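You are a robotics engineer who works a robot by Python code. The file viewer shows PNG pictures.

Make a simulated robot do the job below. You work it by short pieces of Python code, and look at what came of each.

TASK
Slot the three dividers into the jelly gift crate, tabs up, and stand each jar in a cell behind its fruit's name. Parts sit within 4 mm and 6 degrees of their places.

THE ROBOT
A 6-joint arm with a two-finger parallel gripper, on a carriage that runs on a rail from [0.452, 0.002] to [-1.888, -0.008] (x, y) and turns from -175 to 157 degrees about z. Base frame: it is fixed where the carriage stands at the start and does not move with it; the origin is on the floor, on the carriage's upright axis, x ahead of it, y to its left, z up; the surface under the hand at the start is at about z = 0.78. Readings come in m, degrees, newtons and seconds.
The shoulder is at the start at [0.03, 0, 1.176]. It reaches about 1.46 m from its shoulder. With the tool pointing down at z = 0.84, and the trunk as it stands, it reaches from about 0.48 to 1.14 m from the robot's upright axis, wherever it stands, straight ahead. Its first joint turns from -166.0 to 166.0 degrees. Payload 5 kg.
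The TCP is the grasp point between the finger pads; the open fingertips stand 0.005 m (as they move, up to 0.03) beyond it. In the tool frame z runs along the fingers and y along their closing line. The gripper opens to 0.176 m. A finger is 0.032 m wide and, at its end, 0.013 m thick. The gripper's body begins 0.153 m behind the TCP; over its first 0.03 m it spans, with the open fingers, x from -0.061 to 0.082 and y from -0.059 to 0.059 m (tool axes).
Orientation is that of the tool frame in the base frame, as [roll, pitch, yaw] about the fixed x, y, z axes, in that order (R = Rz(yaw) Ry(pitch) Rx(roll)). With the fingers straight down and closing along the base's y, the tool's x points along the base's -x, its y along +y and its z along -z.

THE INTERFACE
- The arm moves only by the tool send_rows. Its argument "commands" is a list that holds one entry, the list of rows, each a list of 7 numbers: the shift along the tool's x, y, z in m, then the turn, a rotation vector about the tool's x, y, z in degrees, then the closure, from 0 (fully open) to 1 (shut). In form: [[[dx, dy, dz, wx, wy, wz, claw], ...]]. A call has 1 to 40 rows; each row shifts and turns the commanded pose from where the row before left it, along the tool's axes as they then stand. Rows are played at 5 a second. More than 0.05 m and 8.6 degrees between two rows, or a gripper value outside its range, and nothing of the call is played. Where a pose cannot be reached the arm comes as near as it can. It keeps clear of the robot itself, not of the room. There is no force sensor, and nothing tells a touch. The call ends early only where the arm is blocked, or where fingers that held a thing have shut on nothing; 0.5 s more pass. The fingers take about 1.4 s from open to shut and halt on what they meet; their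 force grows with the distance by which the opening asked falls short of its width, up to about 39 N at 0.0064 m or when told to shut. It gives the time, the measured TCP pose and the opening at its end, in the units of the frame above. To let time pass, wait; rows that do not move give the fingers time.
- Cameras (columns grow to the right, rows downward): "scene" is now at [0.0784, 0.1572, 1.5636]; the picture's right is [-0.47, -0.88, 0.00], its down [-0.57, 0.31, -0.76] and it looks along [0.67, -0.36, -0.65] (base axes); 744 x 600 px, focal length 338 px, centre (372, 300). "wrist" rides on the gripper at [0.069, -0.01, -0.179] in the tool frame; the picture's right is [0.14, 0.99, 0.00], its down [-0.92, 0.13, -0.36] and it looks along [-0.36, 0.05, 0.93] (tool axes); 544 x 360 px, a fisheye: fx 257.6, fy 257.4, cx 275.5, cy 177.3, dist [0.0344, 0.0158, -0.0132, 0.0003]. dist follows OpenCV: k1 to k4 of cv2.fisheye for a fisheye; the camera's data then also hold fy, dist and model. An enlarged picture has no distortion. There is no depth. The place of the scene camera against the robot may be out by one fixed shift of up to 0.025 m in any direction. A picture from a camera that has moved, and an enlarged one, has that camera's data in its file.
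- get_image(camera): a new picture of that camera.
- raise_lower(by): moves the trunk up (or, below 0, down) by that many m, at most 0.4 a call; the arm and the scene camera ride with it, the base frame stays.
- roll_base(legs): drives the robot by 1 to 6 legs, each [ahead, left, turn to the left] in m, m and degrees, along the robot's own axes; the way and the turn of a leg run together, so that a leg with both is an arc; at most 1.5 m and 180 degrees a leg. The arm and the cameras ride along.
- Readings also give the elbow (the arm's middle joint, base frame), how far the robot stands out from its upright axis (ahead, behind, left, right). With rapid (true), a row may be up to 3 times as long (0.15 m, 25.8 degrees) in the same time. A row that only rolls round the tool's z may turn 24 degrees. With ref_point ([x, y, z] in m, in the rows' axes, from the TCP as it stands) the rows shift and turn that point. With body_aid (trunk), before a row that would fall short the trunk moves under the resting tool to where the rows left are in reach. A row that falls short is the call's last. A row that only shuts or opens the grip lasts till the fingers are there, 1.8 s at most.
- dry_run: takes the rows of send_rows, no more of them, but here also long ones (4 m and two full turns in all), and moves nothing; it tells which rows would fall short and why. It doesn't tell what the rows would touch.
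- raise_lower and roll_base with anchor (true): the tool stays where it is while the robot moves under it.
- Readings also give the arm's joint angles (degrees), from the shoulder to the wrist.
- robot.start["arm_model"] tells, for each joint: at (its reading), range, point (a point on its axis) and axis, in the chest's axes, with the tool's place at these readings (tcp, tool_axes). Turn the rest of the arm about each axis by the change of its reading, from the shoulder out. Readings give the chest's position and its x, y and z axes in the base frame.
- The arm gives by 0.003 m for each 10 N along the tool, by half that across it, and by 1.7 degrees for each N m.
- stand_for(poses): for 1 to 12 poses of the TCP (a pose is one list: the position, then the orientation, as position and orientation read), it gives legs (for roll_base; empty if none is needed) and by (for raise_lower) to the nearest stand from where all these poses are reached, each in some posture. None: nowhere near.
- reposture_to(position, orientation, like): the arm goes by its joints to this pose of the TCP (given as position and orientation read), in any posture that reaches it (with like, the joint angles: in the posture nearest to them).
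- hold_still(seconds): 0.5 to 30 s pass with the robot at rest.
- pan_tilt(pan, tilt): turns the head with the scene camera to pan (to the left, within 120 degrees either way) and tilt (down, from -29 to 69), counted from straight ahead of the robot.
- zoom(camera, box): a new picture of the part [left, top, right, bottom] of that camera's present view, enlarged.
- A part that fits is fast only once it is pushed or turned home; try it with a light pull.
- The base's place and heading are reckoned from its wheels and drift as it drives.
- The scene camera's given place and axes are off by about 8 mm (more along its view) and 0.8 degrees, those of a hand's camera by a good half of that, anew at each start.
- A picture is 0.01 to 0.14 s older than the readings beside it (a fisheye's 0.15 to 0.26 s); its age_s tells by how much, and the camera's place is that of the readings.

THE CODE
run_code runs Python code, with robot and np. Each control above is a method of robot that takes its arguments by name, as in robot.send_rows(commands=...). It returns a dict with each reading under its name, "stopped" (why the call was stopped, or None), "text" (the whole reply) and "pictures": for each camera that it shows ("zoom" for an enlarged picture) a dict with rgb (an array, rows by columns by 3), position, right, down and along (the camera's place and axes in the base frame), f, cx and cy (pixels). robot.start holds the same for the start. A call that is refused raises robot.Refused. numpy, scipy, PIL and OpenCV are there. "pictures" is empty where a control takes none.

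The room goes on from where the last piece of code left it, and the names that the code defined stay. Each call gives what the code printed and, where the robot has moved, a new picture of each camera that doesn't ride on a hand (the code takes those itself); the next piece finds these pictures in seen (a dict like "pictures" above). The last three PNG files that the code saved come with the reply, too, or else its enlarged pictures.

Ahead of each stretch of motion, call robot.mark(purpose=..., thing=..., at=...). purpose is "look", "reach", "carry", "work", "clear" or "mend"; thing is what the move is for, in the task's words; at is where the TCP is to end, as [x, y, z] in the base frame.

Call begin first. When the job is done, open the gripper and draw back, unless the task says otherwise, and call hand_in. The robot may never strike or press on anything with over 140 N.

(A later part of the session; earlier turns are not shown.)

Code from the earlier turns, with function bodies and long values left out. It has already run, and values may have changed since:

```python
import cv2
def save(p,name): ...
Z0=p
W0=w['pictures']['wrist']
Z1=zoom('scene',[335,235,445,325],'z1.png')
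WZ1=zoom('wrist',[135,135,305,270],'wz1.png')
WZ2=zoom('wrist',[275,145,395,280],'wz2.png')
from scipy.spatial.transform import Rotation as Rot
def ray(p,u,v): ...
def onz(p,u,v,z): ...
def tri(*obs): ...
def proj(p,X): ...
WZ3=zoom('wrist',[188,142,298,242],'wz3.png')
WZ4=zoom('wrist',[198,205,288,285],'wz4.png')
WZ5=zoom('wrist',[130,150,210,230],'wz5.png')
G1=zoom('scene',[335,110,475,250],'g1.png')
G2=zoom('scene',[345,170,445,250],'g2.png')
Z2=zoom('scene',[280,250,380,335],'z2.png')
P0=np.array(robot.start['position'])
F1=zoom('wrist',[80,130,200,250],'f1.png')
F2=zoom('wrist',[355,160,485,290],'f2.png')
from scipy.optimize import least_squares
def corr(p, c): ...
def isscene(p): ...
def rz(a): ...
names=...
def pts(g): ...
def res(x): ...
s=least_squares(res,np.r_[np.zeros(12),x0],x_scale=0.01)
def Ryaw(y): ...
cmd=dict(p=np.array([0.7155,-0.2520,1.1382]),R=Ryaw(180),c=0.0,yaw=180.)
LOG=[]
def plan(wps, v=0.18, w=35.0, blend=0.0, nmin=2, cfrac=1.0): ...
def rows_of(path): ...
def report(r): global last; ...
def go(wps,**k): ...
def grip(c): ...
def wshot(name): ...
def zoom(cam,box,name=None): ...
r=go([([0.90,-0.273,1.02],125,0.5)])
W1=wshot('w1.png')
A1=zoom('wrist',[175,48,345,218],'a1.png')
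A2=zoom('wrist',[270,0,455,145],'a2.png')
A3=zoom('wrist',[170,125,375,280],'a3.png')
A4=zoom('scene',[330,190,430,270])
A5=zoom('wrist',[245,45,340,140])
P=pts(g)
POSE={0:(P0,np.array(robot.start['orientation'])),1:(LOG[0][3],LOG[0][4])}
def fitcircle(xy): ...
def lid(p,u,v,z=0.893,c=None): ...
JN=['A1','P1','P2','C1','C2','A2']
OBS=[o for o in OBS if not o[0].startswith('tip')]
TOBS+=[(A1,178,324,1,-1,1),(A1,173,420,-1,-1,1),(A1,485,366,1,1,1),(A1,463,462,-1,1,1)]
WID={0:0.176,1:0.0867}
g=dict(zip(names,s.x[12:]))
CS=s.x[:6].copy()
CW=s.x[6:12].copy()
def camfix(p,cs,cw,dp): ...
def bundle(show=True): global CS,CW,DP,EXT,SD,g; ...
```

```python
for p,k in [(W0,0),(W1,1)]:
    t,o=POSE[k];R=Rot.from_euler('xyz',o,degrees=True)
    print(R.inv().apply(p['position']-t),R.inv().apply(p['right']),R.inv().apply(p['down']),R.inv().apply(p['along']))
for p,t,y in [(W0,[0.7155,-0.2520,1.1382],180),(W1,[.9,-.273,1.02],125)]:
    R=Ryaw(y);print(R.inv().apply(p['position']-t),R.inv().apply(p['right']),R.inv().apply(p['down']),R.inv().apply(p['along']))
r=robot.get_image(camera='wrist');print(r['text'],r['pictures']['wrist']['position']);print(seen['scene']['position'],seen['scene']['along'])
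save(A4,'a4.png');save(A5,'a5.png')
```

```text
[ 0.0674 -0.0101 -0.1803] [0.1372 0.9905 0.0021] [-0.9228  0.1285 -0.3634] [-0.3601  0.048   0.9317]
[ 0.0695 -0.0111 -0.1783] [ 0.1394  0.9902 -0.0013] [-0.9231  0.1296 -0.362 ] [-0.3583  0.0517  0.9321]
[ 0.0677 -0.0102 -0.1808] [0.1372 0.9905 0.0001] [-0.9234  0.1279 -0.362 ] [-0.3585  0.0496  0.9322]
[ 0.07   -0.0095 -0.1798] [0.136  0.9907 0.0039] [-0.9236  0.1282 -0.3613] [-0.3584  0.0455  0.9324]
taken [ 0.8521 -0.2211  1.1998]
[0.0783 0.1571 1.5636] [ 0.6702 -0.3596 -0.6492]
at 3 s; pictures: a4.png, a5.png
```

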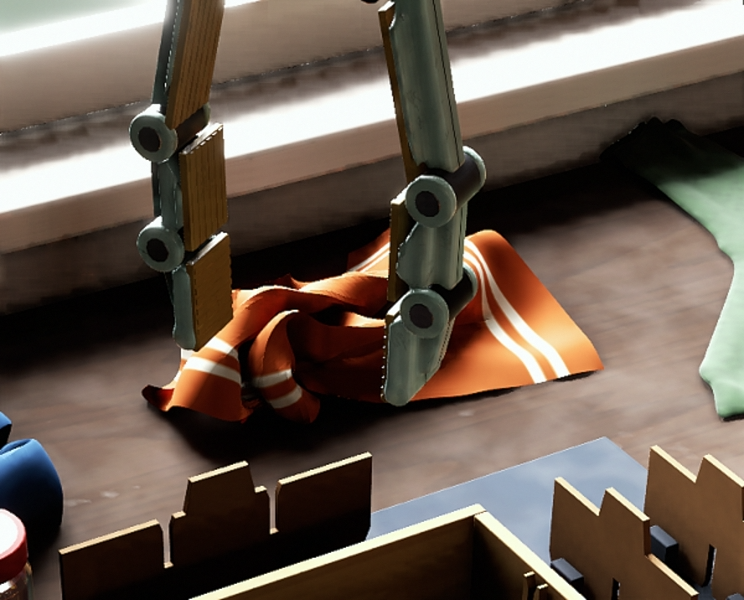

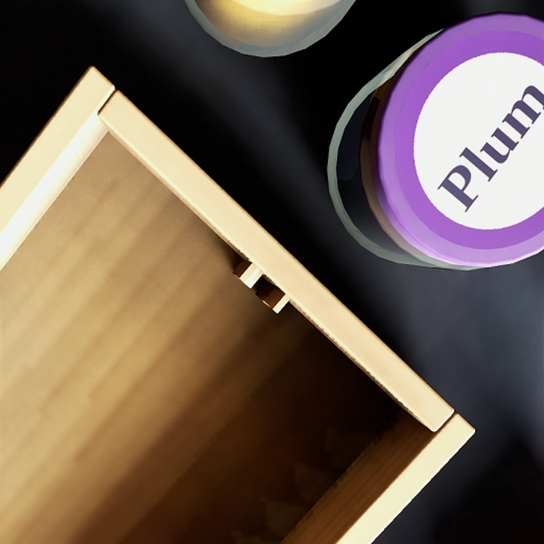

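```python
HEp=np.array([0.0688,-0.0095,-0.179]);HER=np.c_[[0.1372,0.9905,0],[-0.9234,0.1279,-0.362],[-0.3585,0.0496,0.9322]]
HER=Rot.from_matrix(HER)
STOP={}
def addstop(k,wp,pos,ori,cp,cyaw):
    Rc=Rot.from_matrix(np.c_[wp['right'],wp['down'],wp['along']])*HER.inv();pc=wp['position']-Rc.apply(HEp)
    STOP[k]=dict(pc=pc,Rc=Rc,pm=np.array(pos),Rm=Rot.from_euler('xyz',ori,degrees=True),cp=np.array(cp),cR=Ryaw(cyaw))
    S=STOP[k];print('stop',k,'cam-cmd',(pc-S['cp'])*1e3,'read-cmd',(S['pm']-S['cp'])*1e3,'rot cam',(Rc*S['cR'].inv()).as_rotvec(degrees=True),'rot read',(S['Rm']*S['cR'].inv()).as_rotvec(degrees=True))
addstop(0,W0,P0,robot.start['orientation'],[0.7155,-0.2520,1.1382],180)
addstop(1,W1,LOG[0][3],LOG[0][4],LOG[0][0],LOG[0][1])
OFF=np.zeros(3);DP={}
def toolpose(k,dp=None):
    S=STOP[k]
    if dp is None: dp=DP.get(k)
    if dp is None: return (S['cp']+OFF)*0.5+0.25*(S['pc']+S['pm']),S['Rc']
    return S['cp']+dp[:3],Rot.from_rotvec(dp[3:])*S['Rc']
def camfix(p,cs=None,cw=None,dp=None):
    cs=CS if cs is None else cs;cw=CW if cw is None else cw
    q=dict(p)
    if isscene(p):
        for k in ('position','right','down','along'): q[k]=Z0[k]
        return corr(q,cs)
    t,R=toolpose(p['stop'],dp);q['position']=t+R.apply(HEp);q['right'],q['down'],q['along']=(R*HER).as_matrix().T
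    return corr(q,cw)
def bundle():
    global g,CS,CW,DP,EXT,SD,OFF
    st=sorted({o[1]['stop'] for o in OBS}|{o[0]['stop'] for o in TOBS});wk=sorted(WID);n=len(names)
    def un(x): return dict(zip(names,x[15:15+n])),{k:x[15+n+6*i:21+n+6*i] for i,k in enumerate(st)},dict(zip(wk,x[15+n+6*len(st):]))
    def res(x):
        g_,dp,ext=un(x);P=pts(g_);r=[];cache={}
        def cam(p):
            if id(p) not in cache: cache[id(p)]=camfix(p,x[:6],x[6:12],dp.get(p['stop']))
            return cache[id(p)]
        for k,p,u,v in OBS: r+=list((proj(cam(p),P[k])[0]-[u,v])/max(1.0,p['f']/1300))
        for p,u,v,sx,sy,w in TOBS:
            t,R=toolpose(p['stop'],dp[p['stop']])
            r+=list((proj(cam(p),t+R.apply([sx*0.0157,sy*WID[w]/2,ext[w]]))[0]-[u,v])/max(2.0,p['f']/800))
        r+=list(x[:3]/0.02)+list(x[3:6]/0.012)+list(x[6:9]/0.004)+list(x[9:12]/0.007)+list(x[12:15]/0.002)
        for k in st:
            S=STOP[k];t=S['cp']+dp[k][:3]
            r+=list((dp[k][:3]-x[12:15])/0.0007)+list((t-S['pc'])/0.0009)+list((t-S['pm'])/0.0007)+list(dp[k][3:]/0.001)
        r.append((ext[0]-0.005)/0.0007)
        return np.array(r)
    o=least_squares(res,np.r_[CS,CW,OFF,[g[k] for k in names],np.zeros(6*len(st)),[0.02]*len(wk)],x_scale=0.01,loss='soft_l1',f_scale=1.5)
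    sd=np.sqrt(np.diag(np.linalg.pinv(o.jac.T@o.jac)));CS,CW,OFF=o.x[:6],o.x[6:12],o.x[12:15];g,DP,EXT=un(o.x);SD=dict(zip(names,sd[15:]))
    print('CS',CS,'CW',CW,sd[6:12],'OFF',OFF,'rms',np.sqrt(np.mean(o.fun**2)));print(EXT,DP)
    print('; '.join('%s %.4f(%.1f)'%(k,g[k],SD[k]*1e3) for k in names))
    print([(a[0] if isinstance(a[0],str) else 'tip',i,np.round(o.fun[2*i:2*i+2],1).tolist()) for i,a in enumerate(OBS+TOBS) if np.abs(o.fun[2*i:2*i+2]).max()>1.5])
TOBS+=[(A4,196,349,1,1,1),(A4,233,316,-1,1,1)]
bundle()
```

```text
stop 0 cam-cmd [ 1.1012 -0.7089  1.8   ] read-cmd [-0.6  0.2  0.4] rot cam [-0.0028 -0.0004 -0.    ] rot read [ 0.1     0.1    -0.0001]
stop 1 cam-cmd [-1.3098  0.5532  0.7538] read-cmd [0.1 0.6 1.4] rot cam [-0.1223  0.1897 -0.0685] rot read [-0.1716  0.246  -0.2   ]
CS [-0.0112  0.0224 -0.0068 -0.0086  0.0048 -0.0014] CW [ 0.0004 -0.0031 -0.0003 -0.0011 -0.0028 -0.0021] [0.0006 0.0005 0.0008 0.0019 0.0023 0.0024] OFF [-0.0002  0.0002  0.0009] rms 0.6286050544441418
{0: np.float64(0.004964664088083951), 1: np.float64(0.027063906628769098)} {0: array([-0.0001, -0.0002,  0.0005, -0.0001,  0.    ,  0.0004]), 1: array([-0.0003,  0.0006,  0.0014, -0.    ,  0.    , -0.0005])}
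cx 0.8782(0.8); cy -0.3013(0.7); ca 0.0324(2.9); cL 0.1941(0.7); cW 0.1325(0.5); zt 0.8507(1.6); zm 0.7889(1.9); Lx 1.0169(1.1); Ly -0.2871(0.8); La 0.0321(4.3); LL 0.1761(0.8); zd 0.8450(1.8); ztab 0.8631(1.7); tw 0.0317(0.4); S1x 0.8975(0.9); S1y -0.4506(0.9); S1a 0.0306(5.1); SL 0.1159(0.6); S2x 0.8990(1.0); S2y -0.5104(1.3); S2a 0.0290(10.3); zj 0.8888(1.5); mx 1.0490(1.5); my -0.5449(1.5); A1x 0.8185(0.8); A1y -0.1494(0.7); P1x 0.8160(0.9); P1y -0.0719(0.9); P2x 0.8887(0.9); P2y -0.1591(0.7); C1x 0.9007(1.0); C1y -0.0690(1.0); C2x 0.9880(1.1); C2y -0.1441(0.9); A2x 0.9852(1.2); A2y -0.0666(1.0)
[('FLb', 8, [-1.9, 0.7]), ('Ltl', 16, [1.9, 0.1]), ('tip', 69, [2.6, 0.6]), ('tip', 70, [1.6, 3.0]), ('tip', 71, [-2.5, -0.2]), ('tip', 72, [-2.4, 0.3])]
at 3 s; pictures: none, as the robot has not moved
```

```python
def look(name='w.png'):
    p=wshot(name) if name else robot.get_image(camera='wrist')['pictures']['wrist']
    p=dict(p);p['stop']=len(LOG);L=LOG[-1];addstop(len(LOG),p,L[3],L[4],L[0],L[1]);return p
def zat(cam,X,size,name=None,base=None):
    b=base if base is not None else (Wn if cam=='wrist' else dict(robot.start['pictures']['scene'],stop=0))
    u,v=proj(camfix(b),np.array(X,float))[0];H,W=b['rgb'].shape[:2];h=size/2;hv=h if cam=='wrist' else h*600/744
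    u=np.clip(u,h,W-h);v=np.clip(v,hv,H-hv)
    return zoom(cam,[u-h,v-hv,u+h,v+hv],name)
def pred(im,P=None):
    P=pts(g) if P is None else P;q=camfix(im);H,W=im['rgb'].shape[:2];o={}
    for k,X in P.items():
        uv=proj(q,X)[0]
        if 0<uv[0]<W and 0<uv[1]<H:o[k]=np.round(uv,1).tolist()
    print(o)
robot.mark(purpose='reach',thing='long divider',at=[1.017,-0.287,0.866])
r=go([([1.017,-0.2873,0.915],91.85,0.8)])
Wn=look()
B1=zat('wrist',[1.017,-0.287,0.845],190,'b1.png');pred(B1)
B2=zat('wrist',[0.88,-0.32,0.845],210,'b2.png');pred(B2)
```

```text
stopped None cmd [ 1.017  -0.2873  0.915 ] 91.85 meas [1.0178, -0.2876, 0.9148] [179.9, 0.1, 92.0] err mm [ 0.8 -0.3 -0.2] w 0.034 t 5.1 chest [-0.0005, 0.0004, 1.1754]
stop 2 cam-cmd [ 1.4635 -0.594   0.2953] read-cmd [ 0.8 -0.3 -0.2] rot cam [-0.2153 -0.1748  0.1681] rot read [-0.0966 -0.1033  0.1501]
{'BR': [72.0, 498.0], 'BRb': [105.7, 428.6], 'BL': [89.9, 4.0], 'BLb': [128.5, 20.4], 'Lr': [243.9, 474.6], 'Ltr': [266.1, 337.1], 'Ll': [308.4, 37.1], 'Ltl': [278.3, 254.9]}
{'FR': [242.9, 390.4], 'FRb': [301.0, 347.7], 'FL': [185.5, 44.4], 'FLb': [271.2, 64.9], 'BR': [450.6, 415.1], 'BRb': [472.9, 369.1], 'BL': [462.5, 87.8], 'BLb': [488.0, 98.7], 'S1n': [292.9, 454.4], 'S1tn': [340.9, 479.9], 'S1f': [459.3, 473.3], 'S1tf': [389.0, 485.2], 'S2n': [300.4, 518.4], 'S2f': [455.8, 535.2]}
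at 5 s; pictures: scene, w.png, b1.png, b2.png
```

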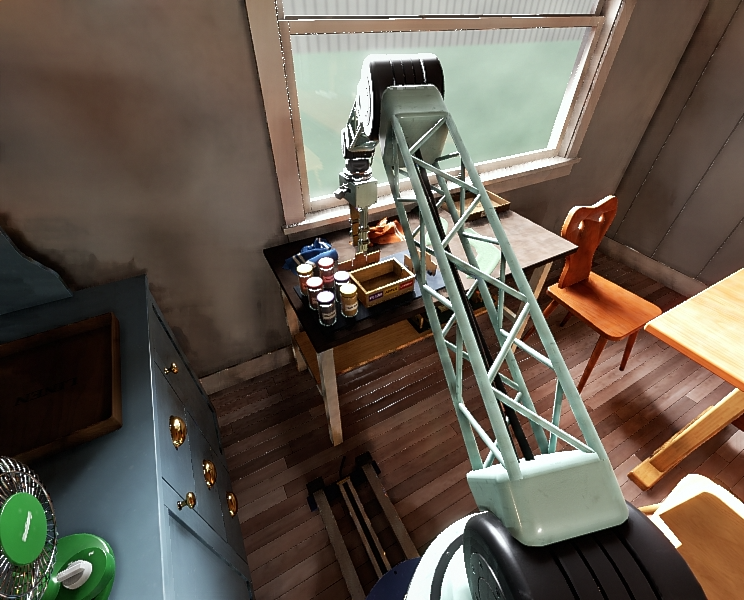

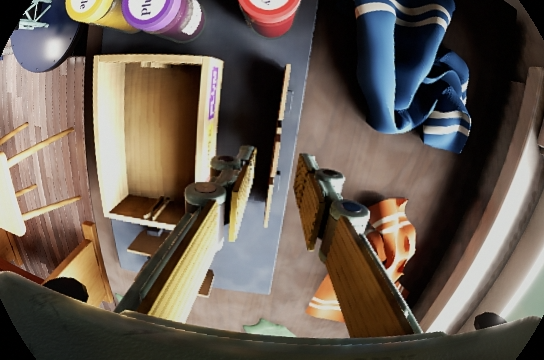

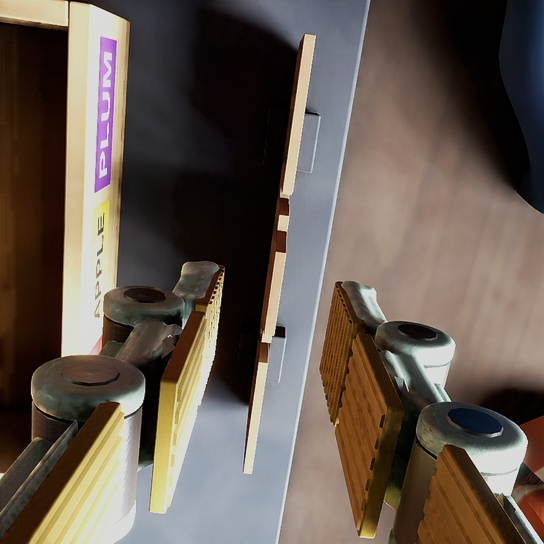

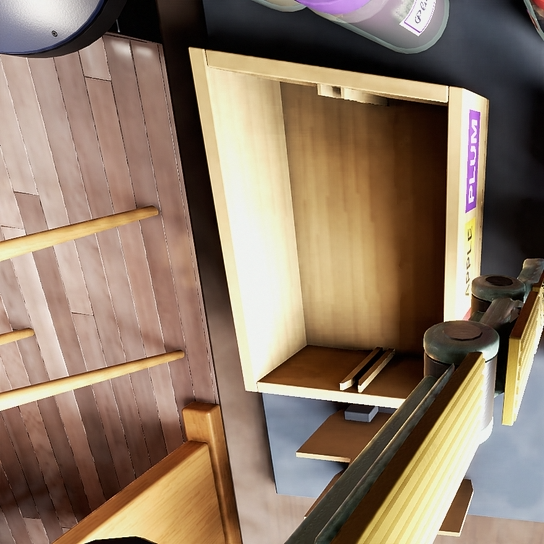

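```python
B3=zat('wrist',[0.878,-0.39,0.83],110,'b3.png');pred(B3)
B4=zat('wrist',[0.885,-0.215,0.84],140,'b4.png');pred(B4)
B5=zat('wrist',[1.017,-0.255,0.85],125,'b5.png');pred(B5)
```

```text
{'FR': [63.4, 287.3], 'FRb': [189.2, 194.9], 'BR': [513.4, 340.8], 'S1n': [171.6, 426.1], 'S1tn': [275.6, 481.3], 'S1f': [532.1, 467.1], 'S1tf': [379.8, 492.9]}
{'FL': [90.5, 246.9], 'FLb': [213.4, 276.3], 'BL': [487.4, 309.1], 'BLb': [524.1, 324.7], 'P2': [258.2, 70.6]}
{'BLb': [18.8, 4.2], 'Ltr': [233.6, 498.6], 'Ll': [299.7, 30.3], 'Ltl': [252.6, 370.3]}
at 5 s; pictures: b3.png, b4.png, b5.png
```

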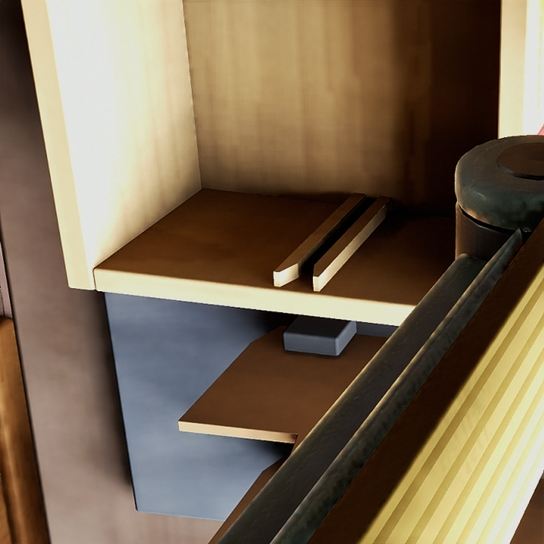

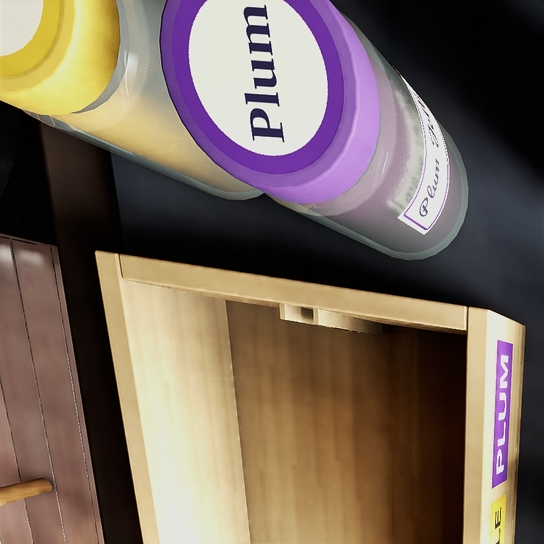

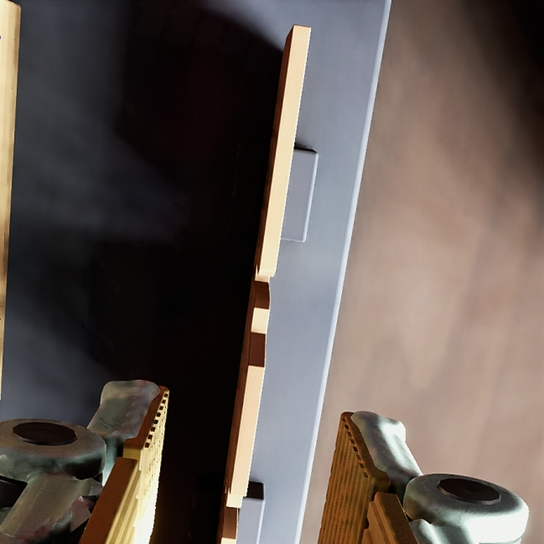

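```python
pts0=pts
names+=['wt','zf','gx','gw','gz','gd'];g.update(wt=0.007,zf=0.795,gx=0,gw=0.01,gz=0.848,gd=0.005)
def pts(g):
    o=pts0(g)
    def T(l): return np.array([g['cx'],g['cy'],0])+rz(g['ca'])@np.array(l)
    for k,sx,sy in [('FR',-1,-1),('FL',-1,1),('BR',1,-1),('BL',1,1)]:
        o[k+'i']=T([sx*(g['cW']/2-g['wt']),sy*(g['cL']/2-g['wt']),g['zt']]);o[k+'f']=T([sx*(g['cW']/2-g['wt']),sy*(g['cL']/2-g['wt']),g['zf']])
        o[k+'g']=T([g['gx']+sx*g['gw']/2,sy*(g['cL']/2-g['wt']-g['gd']),g['gz']])
    return o
OBS+=[('FR',B3,69,287),('S1n',B3,179,426),('FRi',B3,94,268),('FRf',B3,203,188),('FRg',B3,277,272),('BRg',B3,315.5,276),('FL',B4,95,251),('BL',B4,489,310),('BLb',B4,524,325),('FLi',B4,122,279),('BLi',B4,467,331),
('Ll',B5,302,26),('Ltl',B5,256,367),('Ltr',B5,236,494),('Lr',B1,248,473),('FLg',B4,283,319),('BLg',B4,316,323.5),('FRg',WZ5,485,267),('BRg',WZ5,486,297.5),('FLg',WZ3,467,301),('BLg',WZ3,466,325),
('FL',A5,92,66),('BL',A5,475,430),('FLi',A5,98,114),('BLi',A5,435,432),('FLg',A5,251,286),('BLg',A5,276,311),('BRf',WZ3,91,337),('BRi',WZ3,60,395),('FRi',WZ3,58,144)]
WID[2]=0.034
TOBS+=[(B1,225,267,1,-1,2),(B1,336,282,1,1,2),(B1,319,373,-1,1,2)]
bundle()
q=camfix(B5);print('thick',np.linalg.norm(onz(q,294,25,g['zd'])-onz(q,310.5,27,g['zd'])))
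q=camfix(B3);print('rib',np.linalg.norm(onz(q,274,272,g['gz'])-onz(q,280,273,g['gz'])))
```

```text
CS [-0.0104  0.0216 -0.0084 -0.0102  0.0041 -0.0023] CW [ 0.0005 -0.0028 -0.0001 -0.0002 -0.0031 -0.0023] [0.0004 0.0005 0.0008 0.0013 0.0015 0.0022] OFF [ 0.0002 -0.      0.0006] rms 0.8974588634752771
{0: np.float64(0.0049642443380564305), 1: np.float64(0.027191503416185564), 2: np.float64(0.026582215815517077)} {0: array([ 0.    , -0.0002,  0.0003, -0.    ,  0.0002,  0.0013]), 1: array([-0.0001,  0.0005,  0.0011,  0.0001, -0.0001,  0.0003]), 2: array([ 0.0008, -0.0003,  0.0005, -0.0001,  0.0002, -0.0031])}
cx 0.8787(0.5); cy -0.3016(0.5); ca 0.0332(2.3); cL 0.1945(0.4); cW 0.1327(0.3); zt 0.8489(1.1); zm 0.7873(1.4); Lx 1.0178(0.6); Ly -0.2869(0.5); La 0.0334(3.2); LL 0.1769(0.5); zd 0.8433(1.2); ztab 0.8613(1.2); tw 0.0316(0.3); S1x 0.8984(0.6); S1y -0.4512(0.6); S1a 0.0328(4.4); SL 0.1160(0.5); S2x 0.9000(0.7); S2y -0.5114(0.9); S2a 0.0326(10.1); zj 0.8877(1.2); mx 1.0500(1.1); my -0.5453(1.0); A1x 0.8186(0.7); A1y -0.1494(0.6); P1x 0.8160(0.8); P1y -0.0717(0.7); P2x 0.8890(0.7); P2y -0.1590(0.6); C1x 0.9008(0.8); C1y -0.0688(0.7); C2x 0.9883(0.8); C2y -0.1439(0.7); A2x 0.9855(0.9); A2y -0.0663(0.8); wt 0.0076(0.1); zf 0.7941(1.3); gx 0.0001(0.2); gw 0.0112(0.3); gz 0.8474(1.2); gd 0.0052(0.2)
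[('FLb', 8, [-1.9, 0.7]), ('Ltl', 16, [1.7, 0.2]), ('FRg', 79, [0.8, 2.0]), ('FLg', 87, [-7.6, -4.8]), ('BRf', 89, [1.8, -0.1]), ('tip', 99, [2.7, 0.4]), ('tip', 100, [1.6, 2.8]), ('tip', 101, [-2.4, -0.4]), ('tip', 102, [-2.4, 0.1])]
thick 0.003659512317900173
rib 0.0017534705387027608
at 5 s; pictures: none, as the robot has not moved
```

```python
OBS=[o for o in OBS if not(o[0]=='FLg' and o[1] is A5)]
robot.mark(purpose='reach',thing='long divider',at=[1.0172,-0.2868,0.860])
r=go([([1.0172,-0.2868,0.860],91.9,0.86)],v=0.1)
r=grip(1.0)
Wn=look(None)
C1=zat('wrist',[1.017,-0.267,0.845],200,'c1.png');pred(C1)
C2=zat('scene',[1.017,-0.287,0.845],90,'c2.png');pred(C2)
```

```text
stopped None cmd [ 1.0172 -0.2868  0.86  ] 91.9 meas [1.0183, -0.2882, 0.862] [180.0, 0.1, 92.0] err mm [ 1.1 -1.4  2. ] w 0.0269 t 6.7 chest [-0.0005, 0.0004, 1.1754]
stopped None cmd [ 1.0172 -0.2868  0.86  ] 91.9 meas [1.0185, -0.288, 0.8619] [180.0, 0.1, 92.0] err mm [ 1.3 -1.2  1.9] w 0.0043 t 7.5 chest [-0.0005, 0.0004, 1.1754]
stop 4 cam-cmd [ 0.6045 -0.567   1.9081] read-cmd [ 1.3 -1.2  1.9] rot cam [-0.167  -0.0383  0.0075] rot read [-0.0999 -0.0034  0.1   ]
{'BRb': [80.5, 489.7], 'BL': [41.1, 18.0], 'BLb': [97.6, 42.1], 'Ltr': [255.1, 407.6], 'Ll': [304.8, 55.8], 'Ltl': [269.1, 314.5], 'BRf': [60.7, 482.2], 'BLi': [13.3, 44.3], 'BLf': [70.9, 60.1]}
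{'BR': [662.7, 303.3], 'BRb': [656.4, 414.5], 'BL': [276.3, 432.0], 'BLb': [282.4, 545.7], 'Lr': [542.1, 248.1], 'Ltr': [404.9, 258.0], 'Ll': [198.7, 357.3], 'Ltl': [343.1, 277.4], 'A1': [284.0, 560.4], 'P2': [229.9, 454.0], 'C1': [4.0, 503.6], 'C2': [97.8, 337.4], 'tip2': [468.6, 121.6], 'tip3': [418.4, 73.3], 'FRg': [728.9, 395.7], 'FLi': [438.2, 590.5], 'FLg': [384.7, 516.8], 'BRi': [657.8, 316.3], 'BRf': [652.2, 415.9], 'BRg': [714.4, 382.6], 'BLi': [300.5, 436.0], 'BLf': [305.3, 537.7], 'BLg': [371.6, 502.2]}
at 8 s; pictures: scene, c1.png, c2.png
```

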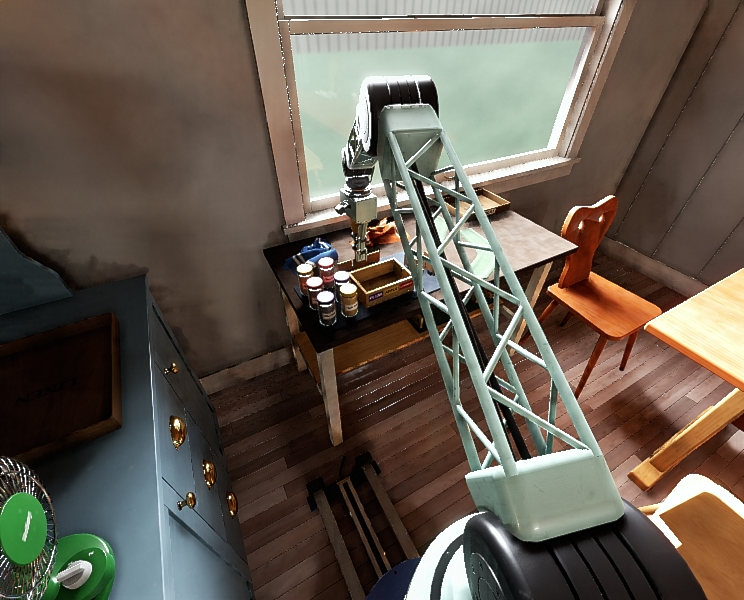

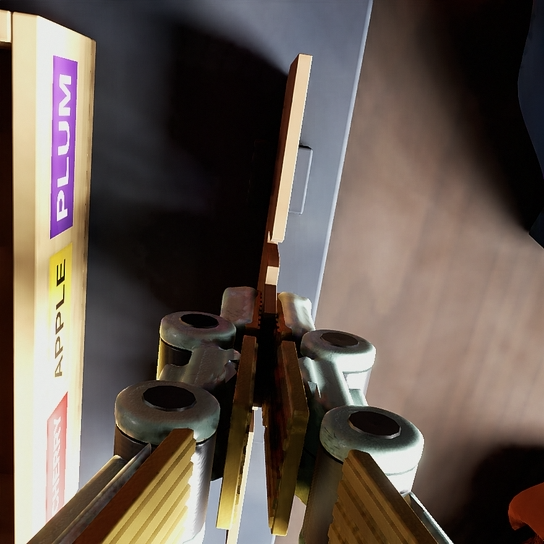

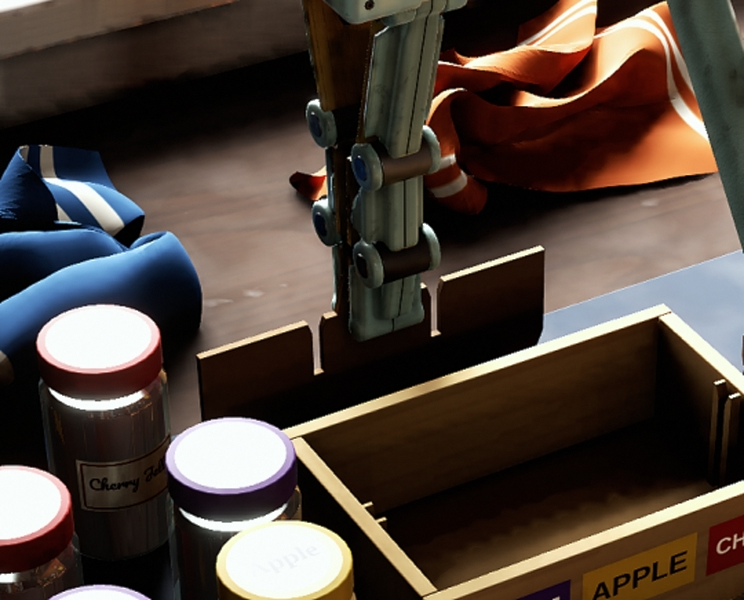

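```python
kg=len(LOG);tg,Rg=toolpose(kg);P=pts(g)
HELD={k:Rg.inv().apply(P[k]-tg) for k in ('Ll','Lr','Ltl','Ltr')}
for k in ('Ll','Lr'): HELD[k+'b']=Rg.inv().apply(np.r_[P[k][:2],g['zm']]-tg)
print(HELD)
def heldpts(k=None):
    t,R=toolpose(len(LOG) if k is None else k);return {'h'+n:t+R.apply(X) for n,X in HELD.items()}
def cr(X): return rz(-g['ca'])@(np.array(X)-[g['cx'],g['cy'],0])
def uncr(l): return np.array([g['cx'],g['cy'],0])+rz(g['ca'])@np.array(l,float)
def cratepts(): return {k:X for k,X in pts(g).items() if k[:2] in('FL','FR','BL','BR')}
robot.mark(purpose='carry',thing='long divider',at=[0.8783,-0.3015,0.867])
r=go([([1.0172,-0.2868,0.945],91.9,1),([0.8783,-0.3015,0.945],91.9,1),([0.8783,-0.3015,0.926],91.9,1)],v=0.14,blend=0.02)
Wn=look(None)
for k,X in heldpts().items(): print(k,cr(X))
D1=zat('wrist',[0.876,-0.23,0.86],150,'d1.png');pred(D1,{**cratepts(),**heldpts()})
D2=zat('scene',[0.878,-0.30,0.86],90,'d2.png');pred(D2,{**cratepts(),**heldpts()})
D3=zat('wrist',[0.878,-0.29,0.86],260,'d3.png')
```

```text
{'Ll': array([0.0888, 0.    , 0.0177]), 'Lr': array([-0.0881,  0.    ,  0.0182]), 'Ltl': array([ 0.0161,  0.    , -0.0001]), 'Ltr': array([-0.0155,  0.    ,  0.    ]), 'Llb': array([ 0.089 , -0.    ,  0.0737]), 'Lrb': array([-0.0879,  0.    ,  0.0742])}
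stopped None cmd [ 0.8783 -0.3015  0.926 ] 91.9 meas [0.877, -0.3036, 0.9256] [180.0, 0.2, 91.9] err mm [-1.3 -2.1 -0.4] w 0.0043 t 10.3 chest [-0.0003, 0.0003, 1.1753]
stop 5 cam-cmd [-0.604   0.2346  0.5487] read-cmd [-1.3 -2.1 -0.4] rot cam [-0.1422  0.1064  0.1272] rot read [-0.1999 -0.0066 -0.    ]
hLl [-0.001   0.0884  0.9084]
hLr [-0.0006 -0.0884  0.9083]
hLtl [-0.0008  0.0158  0.9264]
hLtr [-0.0007 -0.0158  0.9263]
hLlb [-0.0011  0.0885  0.8525]
hLrb [-0.0007 -0.0884  0.8524]
{'FL': [58.0, 185.5], 'FLb': [93.6, 209.9], 'BL': [494.0, 254.4], 'BLb': [442.5, 264.6], 'FLi': [81.7, 217.7], 'FLf': [109.4, 233.8], 'FLg': [254.2, 263.7], 'BLi': [463.5, 277.3], 'BLf': [422.4, 282.5], 'BLg': [290.0, 269.3], 'hLl': [282.6, 234.9], 'hLlb': [271.1, 250.9]}
{'FR': [654.2, 334.0], 'FRb': [641.6, 447.9], 'FL': [249.0, 483.4], 'FLb': [250.1, 599.5], 'BR': [480.8, 179.3], 'BRb': [474.5, 290.5], 'BL': [94.4, 308.0], 'BLb': [100.5, 421.7], 'FRi': [628.8, 330.0], 'FRf': [618.4, 431.8], 'FRg': [547.0, 271.7], 'FLi': [256.3, 466.5], 'FLf': [257.0, 570.2], 'FLg': [202.8, 392.8], 'BRi': [475.9, 192.3], 'BRf': [470.3, 291.9], 'BRg': [532.5, 258.6], 'BLi': [118.6, 312.0], 'BLf': [123.4, 413.7], 'BLg': [189.7, 378.2], 'hLl': [185.8, 268.0], 'hLr': [557.2, 144.4], 'hLtl': [344.4, 178.1], 'hLtr': [411.4, 156.2], 'hLlb': [188.9, 380.3], 'hLrb': [548.9, 254.1]}
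at 10 s; pictures: scene, d1.png, d2.png, d3.png
```

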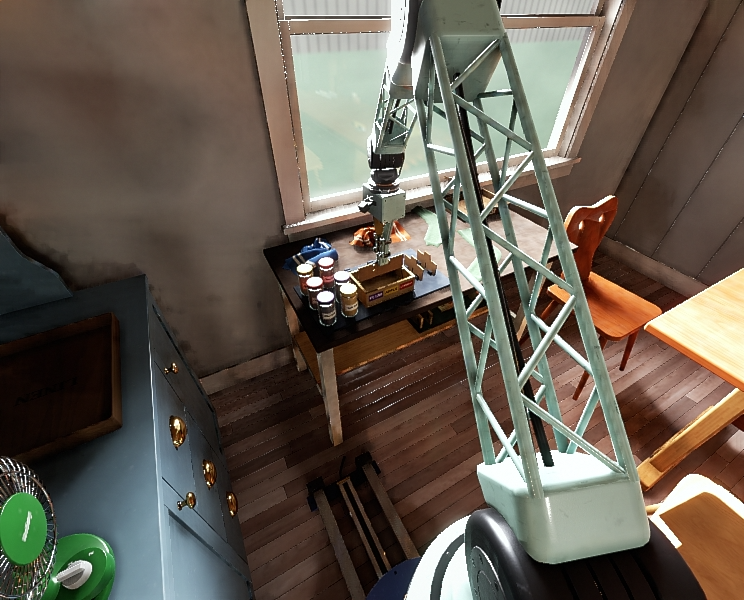

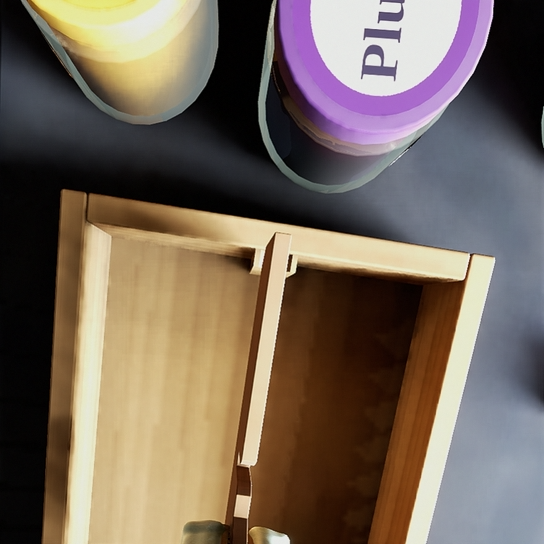

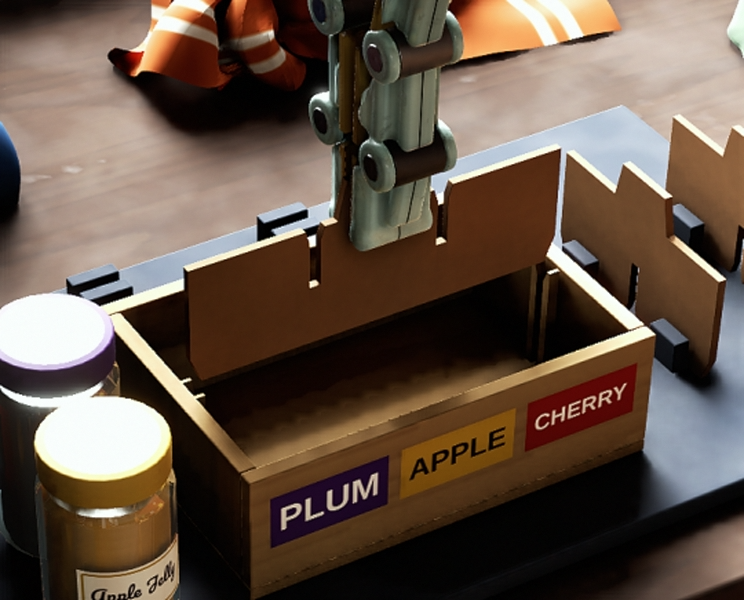

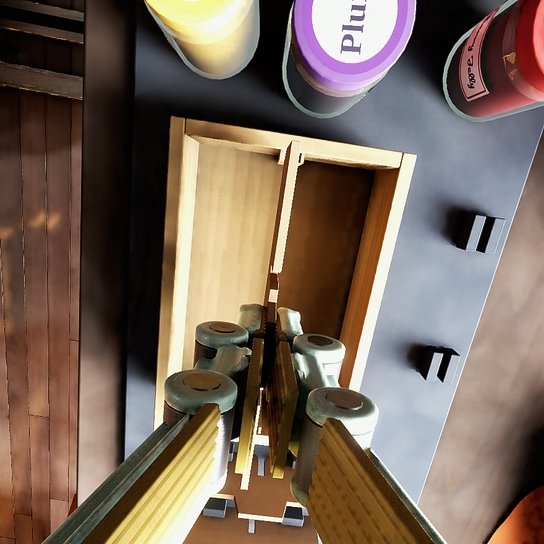

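```python
robot.mark(purpose='carry',thing='long divider',at=[0.8793,-0.3020,0.867])
r=go([([0.8793,-0.3020,0.922],91.85,1),([0.8793,-0.3020,0.8668],91.85,1)],v=0.05)
Wn=look(None)
for k,X in heldpts().items(): print(k,cr(X))
E1=zat('wrist',[0.876,-0.24,0.85],190,'e1.png');pred(E1,{**cratepts(),**heldpts()})
E2=zat('scene',[0.878,-0.30,0.85],90,'e2.png');pred(E2,{**cratepts(),**heldpts()})
```

```text
stopped None cmd [ 0.8793 -0.302   0.8668] 91.85 meas [0.878, -0.3018, 0.8675] [179.9, 0.2, 91.9] err mm [-1.3  0.2  0.7] w 0.0043 t 12.4 chest [-0.0005, 0.0004, 1.1754]
stop 6 cam-cmd [0.0203 0.3601 1.1086] read-cmd [-1.3  0.2  0.7] rot cam [-0.1003  0.0565  0.1509] rot read [-0.1966 -0.1065  0.0502]
hLl [0.0002 0.0885 0.8497]
hLr [ 0.0006 -0.0883  0.8495]
hLtl [0.0004 0.0159 0.8676]
hLtr [ 0.0005 -0.0157  0.8675]
hLlb [0.0002 0.0886 0.7937]
hLrb [ 0.0005 -0.0883  0.7935]
{'FL': [55.1, 148.9], 'FLb': [102.0, 180.6], 'BL': [507.2, 220.9], 'BLb': [442.3, 234.1], 'FLi': [80.6, 182.8], 'FLf': [117.2, 203.8], 'FLg': [259.5, 230.8], 'BLi': [475.0, 244.7], 'BLf': [423.4, 251.5], 'BLg': [296.3, 236.5], 'hLl': [281.1, 218.5], 'hLtl': [246.3, 470.9], 'hLlb': [272.0, 231.2]}
{'FR': [652.5, 313.2], 'FRb': [640.0, 426.5], 'FL': [249.7, 461.8], 'FLb': [250.7, 577.2], 'BR': [480.2, 159.4], 'BRb': [473.9, 269.9], 'BL': [96.0, 287.4], 'BLb': [102.1, 400.4], 'FRi': [627.3, 309.2], 'FRf': [616.9, 410.5], 'FRg': [545.9, 251.3], 'FLi': [256.9, 445.0], 'FLf': [257.6, 548.0], 'FLg': [203.7, 371.7], 'BRi': [475.3, 172.3], 'BRf': [469.7, 271.4], 'BRg': [531.6, 238.2], 'BLi': [120.0, 291.3], 'BLf': [124.8, 392.4], 'BLg': [190.7, 357.2], 'hLl': [188.4, 362.9], 'hLr': [545.7, 237.8], 'hLtl': [340.8, 275.1], 'hLtr': [405.2, 252.9], 'hLlb': [191.2, 467.2], 'hLrb': [537.8, 340.1]}
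at 12 s; pictures: scene, e1.png, e2.png
```

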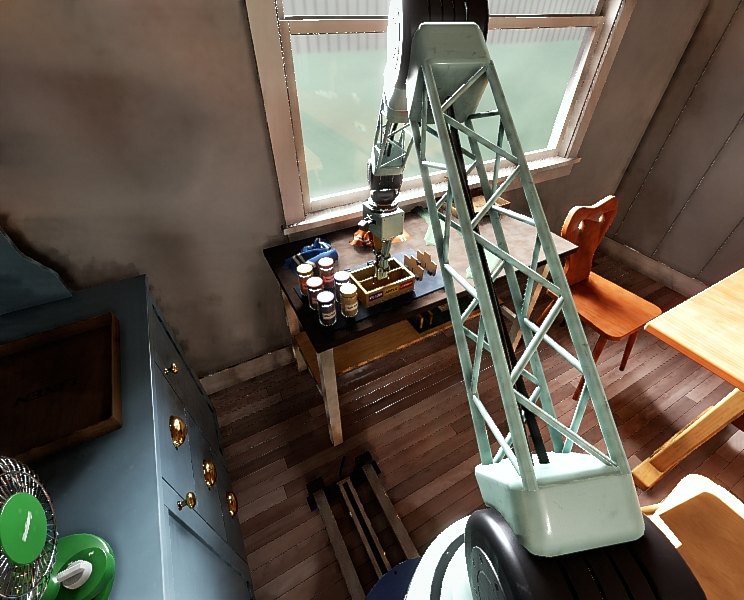

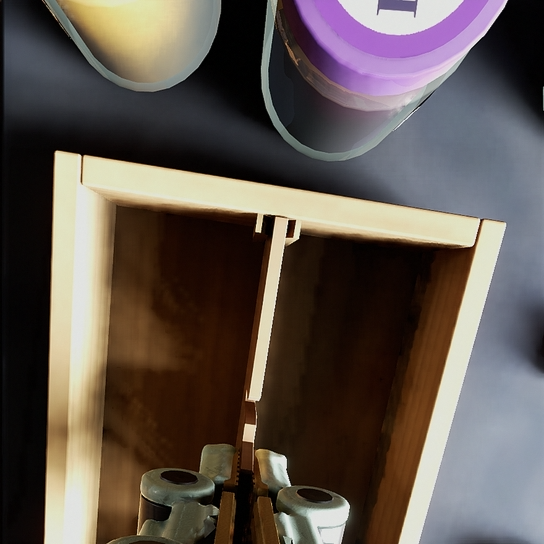

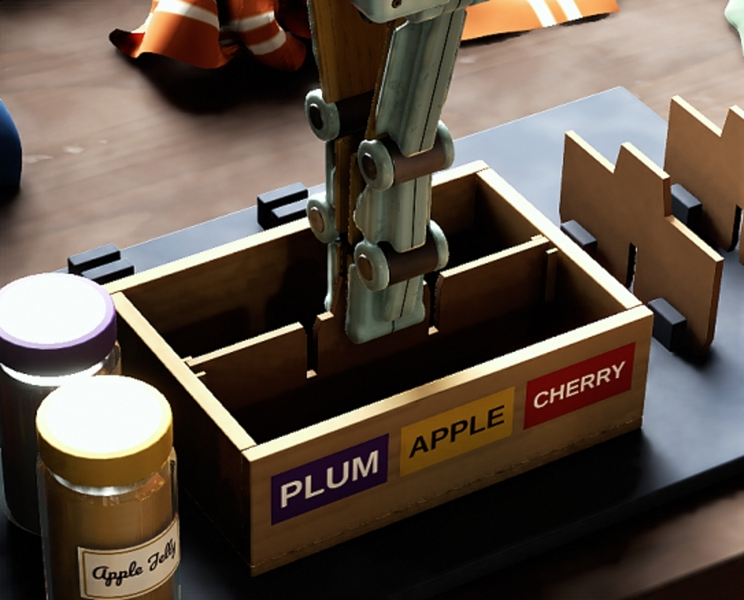

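```python
def onplane(q,u,v,X0,n):
    o,d=ray(q,u,v);return o+d*((X0-o)@n)/(d@n)
q=camfix(D2);n=rz(g['ca'])[:,0]
print([cr(onplane(q,u,v,uncr([-0.0012,0,0]),n)) for u,v in [(314,284),(441,241),(185,267),(558,146)]])
q=camfix(Z1);n=rz(g['S2a'])[:,1];X0=np.array([g['S2x'],g['S2y'],0])
print([rz(-g['S2a'])@(onplane(q,u,v,X0+0.002*n,n)-X0) for u,v in [(607,185),(612,189),(681,198),(555,98),(639,164)]])
robot.mark(purpose='clear',thing='long divider',at=[0.8793,-0.3020,0.92])
grip(0.85)
gS1=np.array([g['S1x'],g['S1y'],0])+rz(g['S1a'])@[0.023,0,0]
robot.mark(purpose='reach',thing='first short divider',at=[gS1[0],gS1[1],0.853])
r=go([([0.8793,-0.3020,0.925],91.85,.85),([gS1[0],gS1[1],0.925],181.9,.85),([gS1[0],gS1[1],0.898],181.9,.85)],v=0.15,w=40,blend=0.018)
Wn=look(None)
H1=zat('wrist',[0.89,-0.45,0.85],200,'h1.png');pred(H1)
H2=zat('wrist',[0.878,-0.33,0.85],200,'h2.png');pred(H2,cratepts())
H3=zat('scene',[0.878,-0.34,0.85],100,'h3.png');pred(H3,{**cratepts(),**heldpts(6)})
```

```text
[array([-0.0012,  0.0297,  0.8795]), array([-0.0012, -0.0318,  0.8794]), array([-0.0012,  0.0889,  0.9092]), array([-0.0012, -0.0884,  0.9079])]
[array([0.0031, 0.002 , 0.816 ]), array([-0.0016,  0.002 ,  0.816 ]), array([-0.0584,  0.002 ,  0.8445]), array([0.0578, 0.002 , 0.8439]), array([-0.0212,  0.002 ,  0.8447])]
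stopped None cmd [ 0.8793 -0.302   0.8668] 91.85 meas [0.878, -0.3018, 0.8674] [180.0, 0.2, 91.9] err mm [-1.3  0.2  0.6] w 0.0261 t 13.1 chest [-0.0005, 0.0004, 1.1754]
stopped None cmd [ 0.9214 -0.4505  0.898 ] 181.9 meas [0.9233, -0.4493, 0.8985] [179.9, 0.0, -178.2] err mm [1.9 1.2 0.5] w 0.0261 t 17.0 chest [-0.0005, 0.0004, 1.1754]
stop 8 cam-cmd [1.6692 1.0217 1.4936] read-cmd [1.9281 1.1556 0.5   ] rot cam [ 0.0769 -0.0649  0.0418] rot read [ 0.0999  0.0032 -0.1   ]
{'FR': [447.9, 106.5], 'FRb': [405.2, 123.4], 'BR': [366.8, 456.4], 'BRb': [345.8, 405.7], 'S1n': [283.3, 156.9], 'S1tn': [266.9, 282.4], 'S1f': [240.6, 448.4], 'S1tf': [254.4, 366.8], 'S2n': [115.7, 129.9], 'S2tn': [97.8, 257.1], 'S2f': [100.0, 429.4], 'S2tf': [93.8, 343.9], 'mat': [47.2, 529.7], 'FRi': [463.6, 134.2], 'FRf': [422.0, 144.0], 'FRg': [438.2, 289.5], 'BRi': [388.4, 442.4], 'BRf': [365.5, 398.3], 'BRg': [431.0, 318.3]}
{'FR': [91.9, 147.1], 'FRb': [60.2, 159.7], 'FL': [486.3, 209.9], 'FLb': [371.9, 208.7], 'BR': [31.8, 406.5], 'BRb': [16.2, 368.9], 'BL': [355.9, 448.5], 'BLb': [282.3, 404.4], 'FRi': [103.5, 167.6], 'FRf': [72.7, 174.9], 'FRg': [84.7, 282.7], 'FLi': [462.8, 224.1], 'FLf': [363.9, 220.3], 'FLg': [394.7, 327.4], 'BRi': [47.8, 396.1], 'BRf': [30.8, 363.4], 'BRg': [79.3, 304.1], 'BLi': [349.8, 435.7], 'BLf': [283.2, 397.3], 'BLg': [384.3, 347.3]}
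{'FR': [550.8, 334.1], 'FRb': [539.5, 436.2], 'FL': [187.8, 468.0], 'FLb': [188.7, 572.0], 'BR': [395.5, 195.5], 'BRb': [389.8, 295.1], 'BL': [49.2, 310.8], 'BLb': [54.7, 412.7], 'FRi': [528.1, 330.5], 'FRf': [518.7, 421.8], 'FRg': [454.8, 278.3], 'FLi': [194.3, 452.9], 'FLf': [194.9, 545.7], 'FLg': [146.3, 386.9], 'BRi': [391.0, 207.1], 'BRf': [386.1, 296.4], 'BRg': [441.8, 266.5], 'BLi': [70.9, 314.4], 'BLf': [75.2, 405.5], 'BLg': [134.6, 373.7], 'hLl': [132.5, 378.9], 'hLr': [454.5, 266.2], 'hLtl': [269.9, 299.8], 'hLtr': [327.9, 279.8], 'hLlb': [135.0, 472.9], 'hLrb': [447.4, 358.4]}
at 17 s; pictures: scene, h1.png, h2.png, h3.png
```

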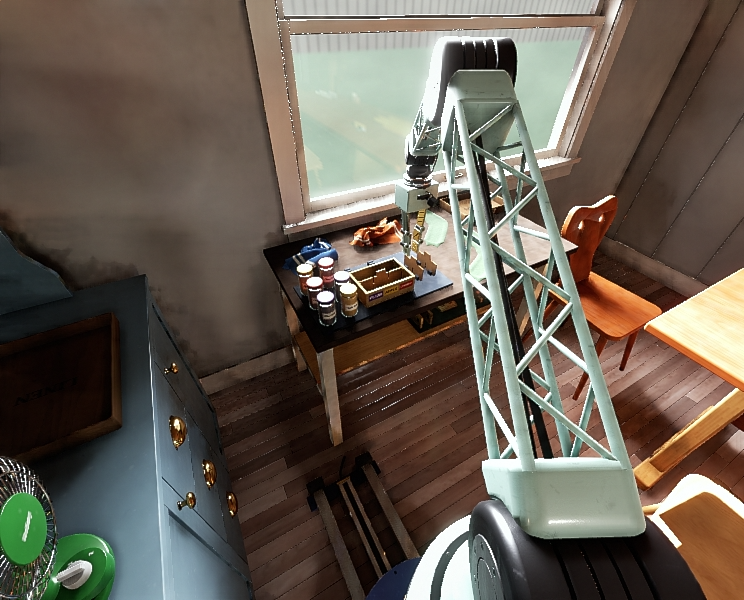

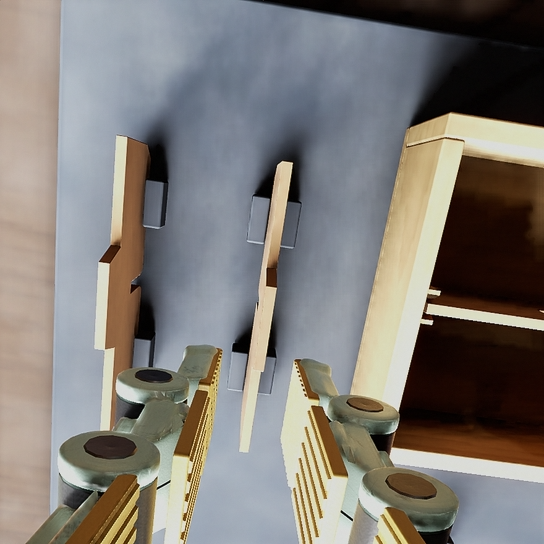

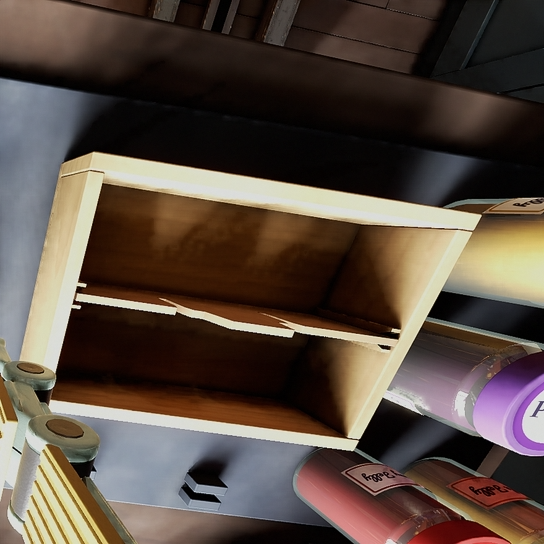

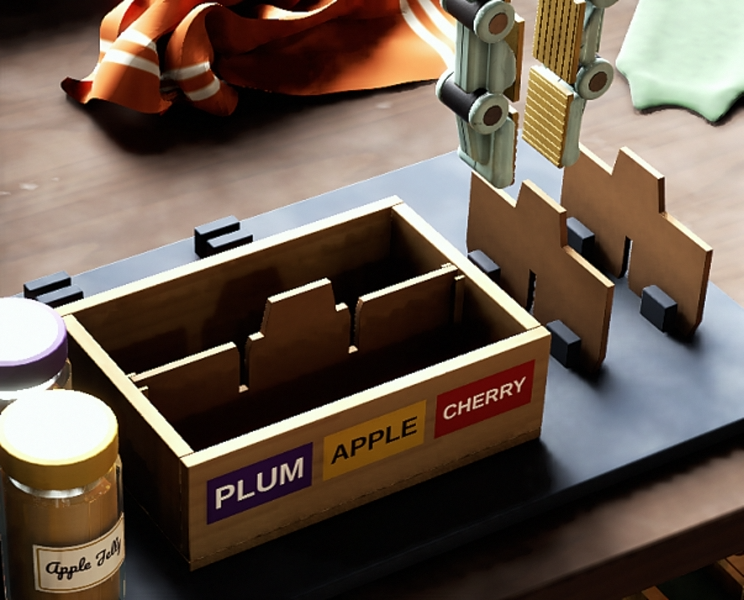

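```python
OBS+=[('FR',H1,449,112),('S1n',H1,287,162),('S1f',H1,244,452),('S1tn',H1,270,287),('S1tf',H1,257,372),('S2n',H1,121,136),('S2tn',H1,104,263),('S2tf',H1,100,349),('FRi',H1,464,140),
('FR',H2,93,151),('FL',H2,481,214),('BL',H2,354,451),('FLi',H2,458,228),('FL',D1,61,189),('BL',D1,495,257),('FL',E1,55,150),('BL',E1,506,222),('BLi',E1,474,246),('FLi',E1,81,184)]
WID[3]=0.0261
TOBS+=[(H1,222,349,1,-1,3),(H1,295,360,1,1,3),(H1,282,447,-1,1,3),(H3,559,168,1,-1,3),(H3,522,138,-1,-1,3)]
bundle()
print(toolpose(8)[0])
```

```text
CS [-0.0077  0.0219 -0.0078 -0.0099  0.0014 -0.0039] CW [-0.0003 -0.0031 -0.0006 -0.      0.     -0.0039] [0.0004 0.0004 0.0008 0.0012 0.0012 0.0018] OFF [0.0001 0.0001 0.0006] rms 0.7717931029496055
{0: np.float64(0.00496742700674889), 1: np.float64(0.027720213430329668), 2: np.float64(0.027577614775426324), 3: np.float64(0.02899942695378291)} {0: array([ 0.0004, -0.0005,  0.0001, -0.0006, -0.0004,  0.0018]), 1: array([ 0.0001,  0.0005,  0.0008,  0.0001, -0.0001,  0.0003]), 2: array([ 0.0008,  0.    ,  0.0005, -0.0004,  0.0004, -0.0038]), 5: array([-0.001 ,  0.0001,  0.0004,  0.0002,  0.0001, -0.    ]), 6: array([ 0.    ,  0.0004,  0.0008,  0.    , -0.0001, -0.0001]), 8: array([0.0003, 0.0002, 0.0011, 0.0007, 0.0005, 0.0002])}
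cx 0.8788(0.3); cy -0.3011(0.3); ca 0.0357(1.9); cL 0.1944(0.3); cW 0.1328(0.3); zt 0.8488(1.0); zm 0.7875(1.2); Lx 1.0177(0.4); Ly -0.2861(0.4); La 0.0350(2.9); LL 0.1767(0.5); zd 0.8436(1.0); ztab 0.8616(1.0); tw 0.0316(0.2); S1x 0.8987(0.4); S1y -0.4503(0.4); S1a 0.0353(3.7); SL 0.1158(0.4); S2x 0.9005(0.5); S2y -0.5099(0.5); S2a 0.0311(5.1); zj 0.8878(1.1); mx 1.0504(1.0); my -0.5439(0.8); A1x 0.8182(0.6); A1y -0.1491(0.5); P1x 0.8154(0.7); P1y -0.0714(0.6); P2x 0.8886(0.6); P2y -0.1585(0.5); C1x 0.9003(0.7); C1y -0.0682(0.6); C2x 0.9880(0.8); C2y -0.1431(0.6); A2x 0.9851(0.8); A2y -0.0654(0.7); wt 0.0076(0.1); zf 0.7940(1.1); gx -0.0002(0.2); gw 0.0116(0.3); gz 0.8474(1.0); gd 0.0051(0.2)
[('FLb', 8, [-1.8, 0.7]), ('FLb', 9, [-1.6, 0.2]), ('Ltl', 16, [1.9, 0.1]), ('Lr', 76, [-1.5, -0.4]), ('BRf', 88, [1.6, -0.1]), ('tip', 117, [3.3, 0.7]), ('tip', 118, [2.0, 2.9]), ('tip', 119, [-2.6, 0.1]), ('tip', 120, [-2.6, 0.3]), ('tip', 123, [1.8, 1.1]), ('tip', 128, [-0.4, -3.8])]
[ 0.9217 -0.4502  0.8991]
at 17 s; pictures: none, as the robot has not moved
```

```python
robot.mark(purpose='reach',thing='first short divider',at=[0.9218,-0.4497,0.857])
r=go([([0.9218,-0.4497,0.8565],182.0,.88)],v=0.1)
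r=grip(1.0)
Wn=look(None)
I1=zat('wrist',[0.89,-0.43,0.85],200,'i1.png');pred(I1)
I2=zat('scene',[0.89,-0.43,0.84],70,'i2.png');pred(I2)
```

```text
stopped None cmd [ 0.9218 -0.4497  0.8565] 182.0 meas [0.9199, -0.4491, 0.8579] [179.9, -0.1, -178.3] err mm [-1.9  0.6  1.4] w 0.0207 t 18.2 chest [-0.0006, 0.0005, 1.1754]
stopped None cmd [ 0.9218 -0.4497  0.8565] 182.0 meas [0.9201, -0.4493, 0.8579] [179.9, -0.1, -178.3] err mm [-1.7  0.4  1.4] w 0.0043 t 19.0 chest [-0.0005, 0.0004, 1.1754]
stop 10 cam-cmd [0.5317 0.56   1.3884] read-cmd [-1.7  0.4  1.4] rot cam [ 0.1231  0.0315 -0.0167] rot read [ 0.0967  0.1032 -0.3001]
{'FR': [413.4, 51.7], 'FRb': [351.5, 74.6], 'BR': [307.7, 467.5], 'BRb': [279.0, 398.5], 'S1n': [211.4, 113.5], 'S1tn': [191.6, 266.7], 'S1f': [159.4, 457.1], 'S1tf': [176.2, 367.2], 'S2n': [8.9, 81.0], 'FRi': [431.8, 85.9], 'FRf': [371.5, 98.7], 'FRg': [396.3, 271.7], 'BRi': [333.5, 451.4], 'BRf': [302.0, 390.9], 'BRg': [386.5, 306.9]}
{'FR': [427.0, 418.7], 'FRb': [411.0, 564.8], 'BR': [204.0, 219.6], 'BRb': [196.0, 362.2], 'Lr': [49.3, 148.1], 'S1n': [513.0, 348.1], 'S1tn': [444.0, 241.8], 'S1f': [317.7, 182.3], 'S1tf': [390.2, 196.9], 'S2n': [653.7, 297.7], 'S2tn': [584.6, 193.8], 'S2f': [454.7, 137.3], 'S2tf': [529.7, 150.4], 'mat': [385.9, 123.1], 'FRi': [394.3, 413.5], 'FRf': [380.9, 544.6], 'FRg': [290.0, 339.1], 'BRi': [197.6, 236.4], 'BRf': [190.6, 364.6], 'BRg': [270.7, 321.7]}
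at 19 s; pictures: scene, i1.png, i2.png
```

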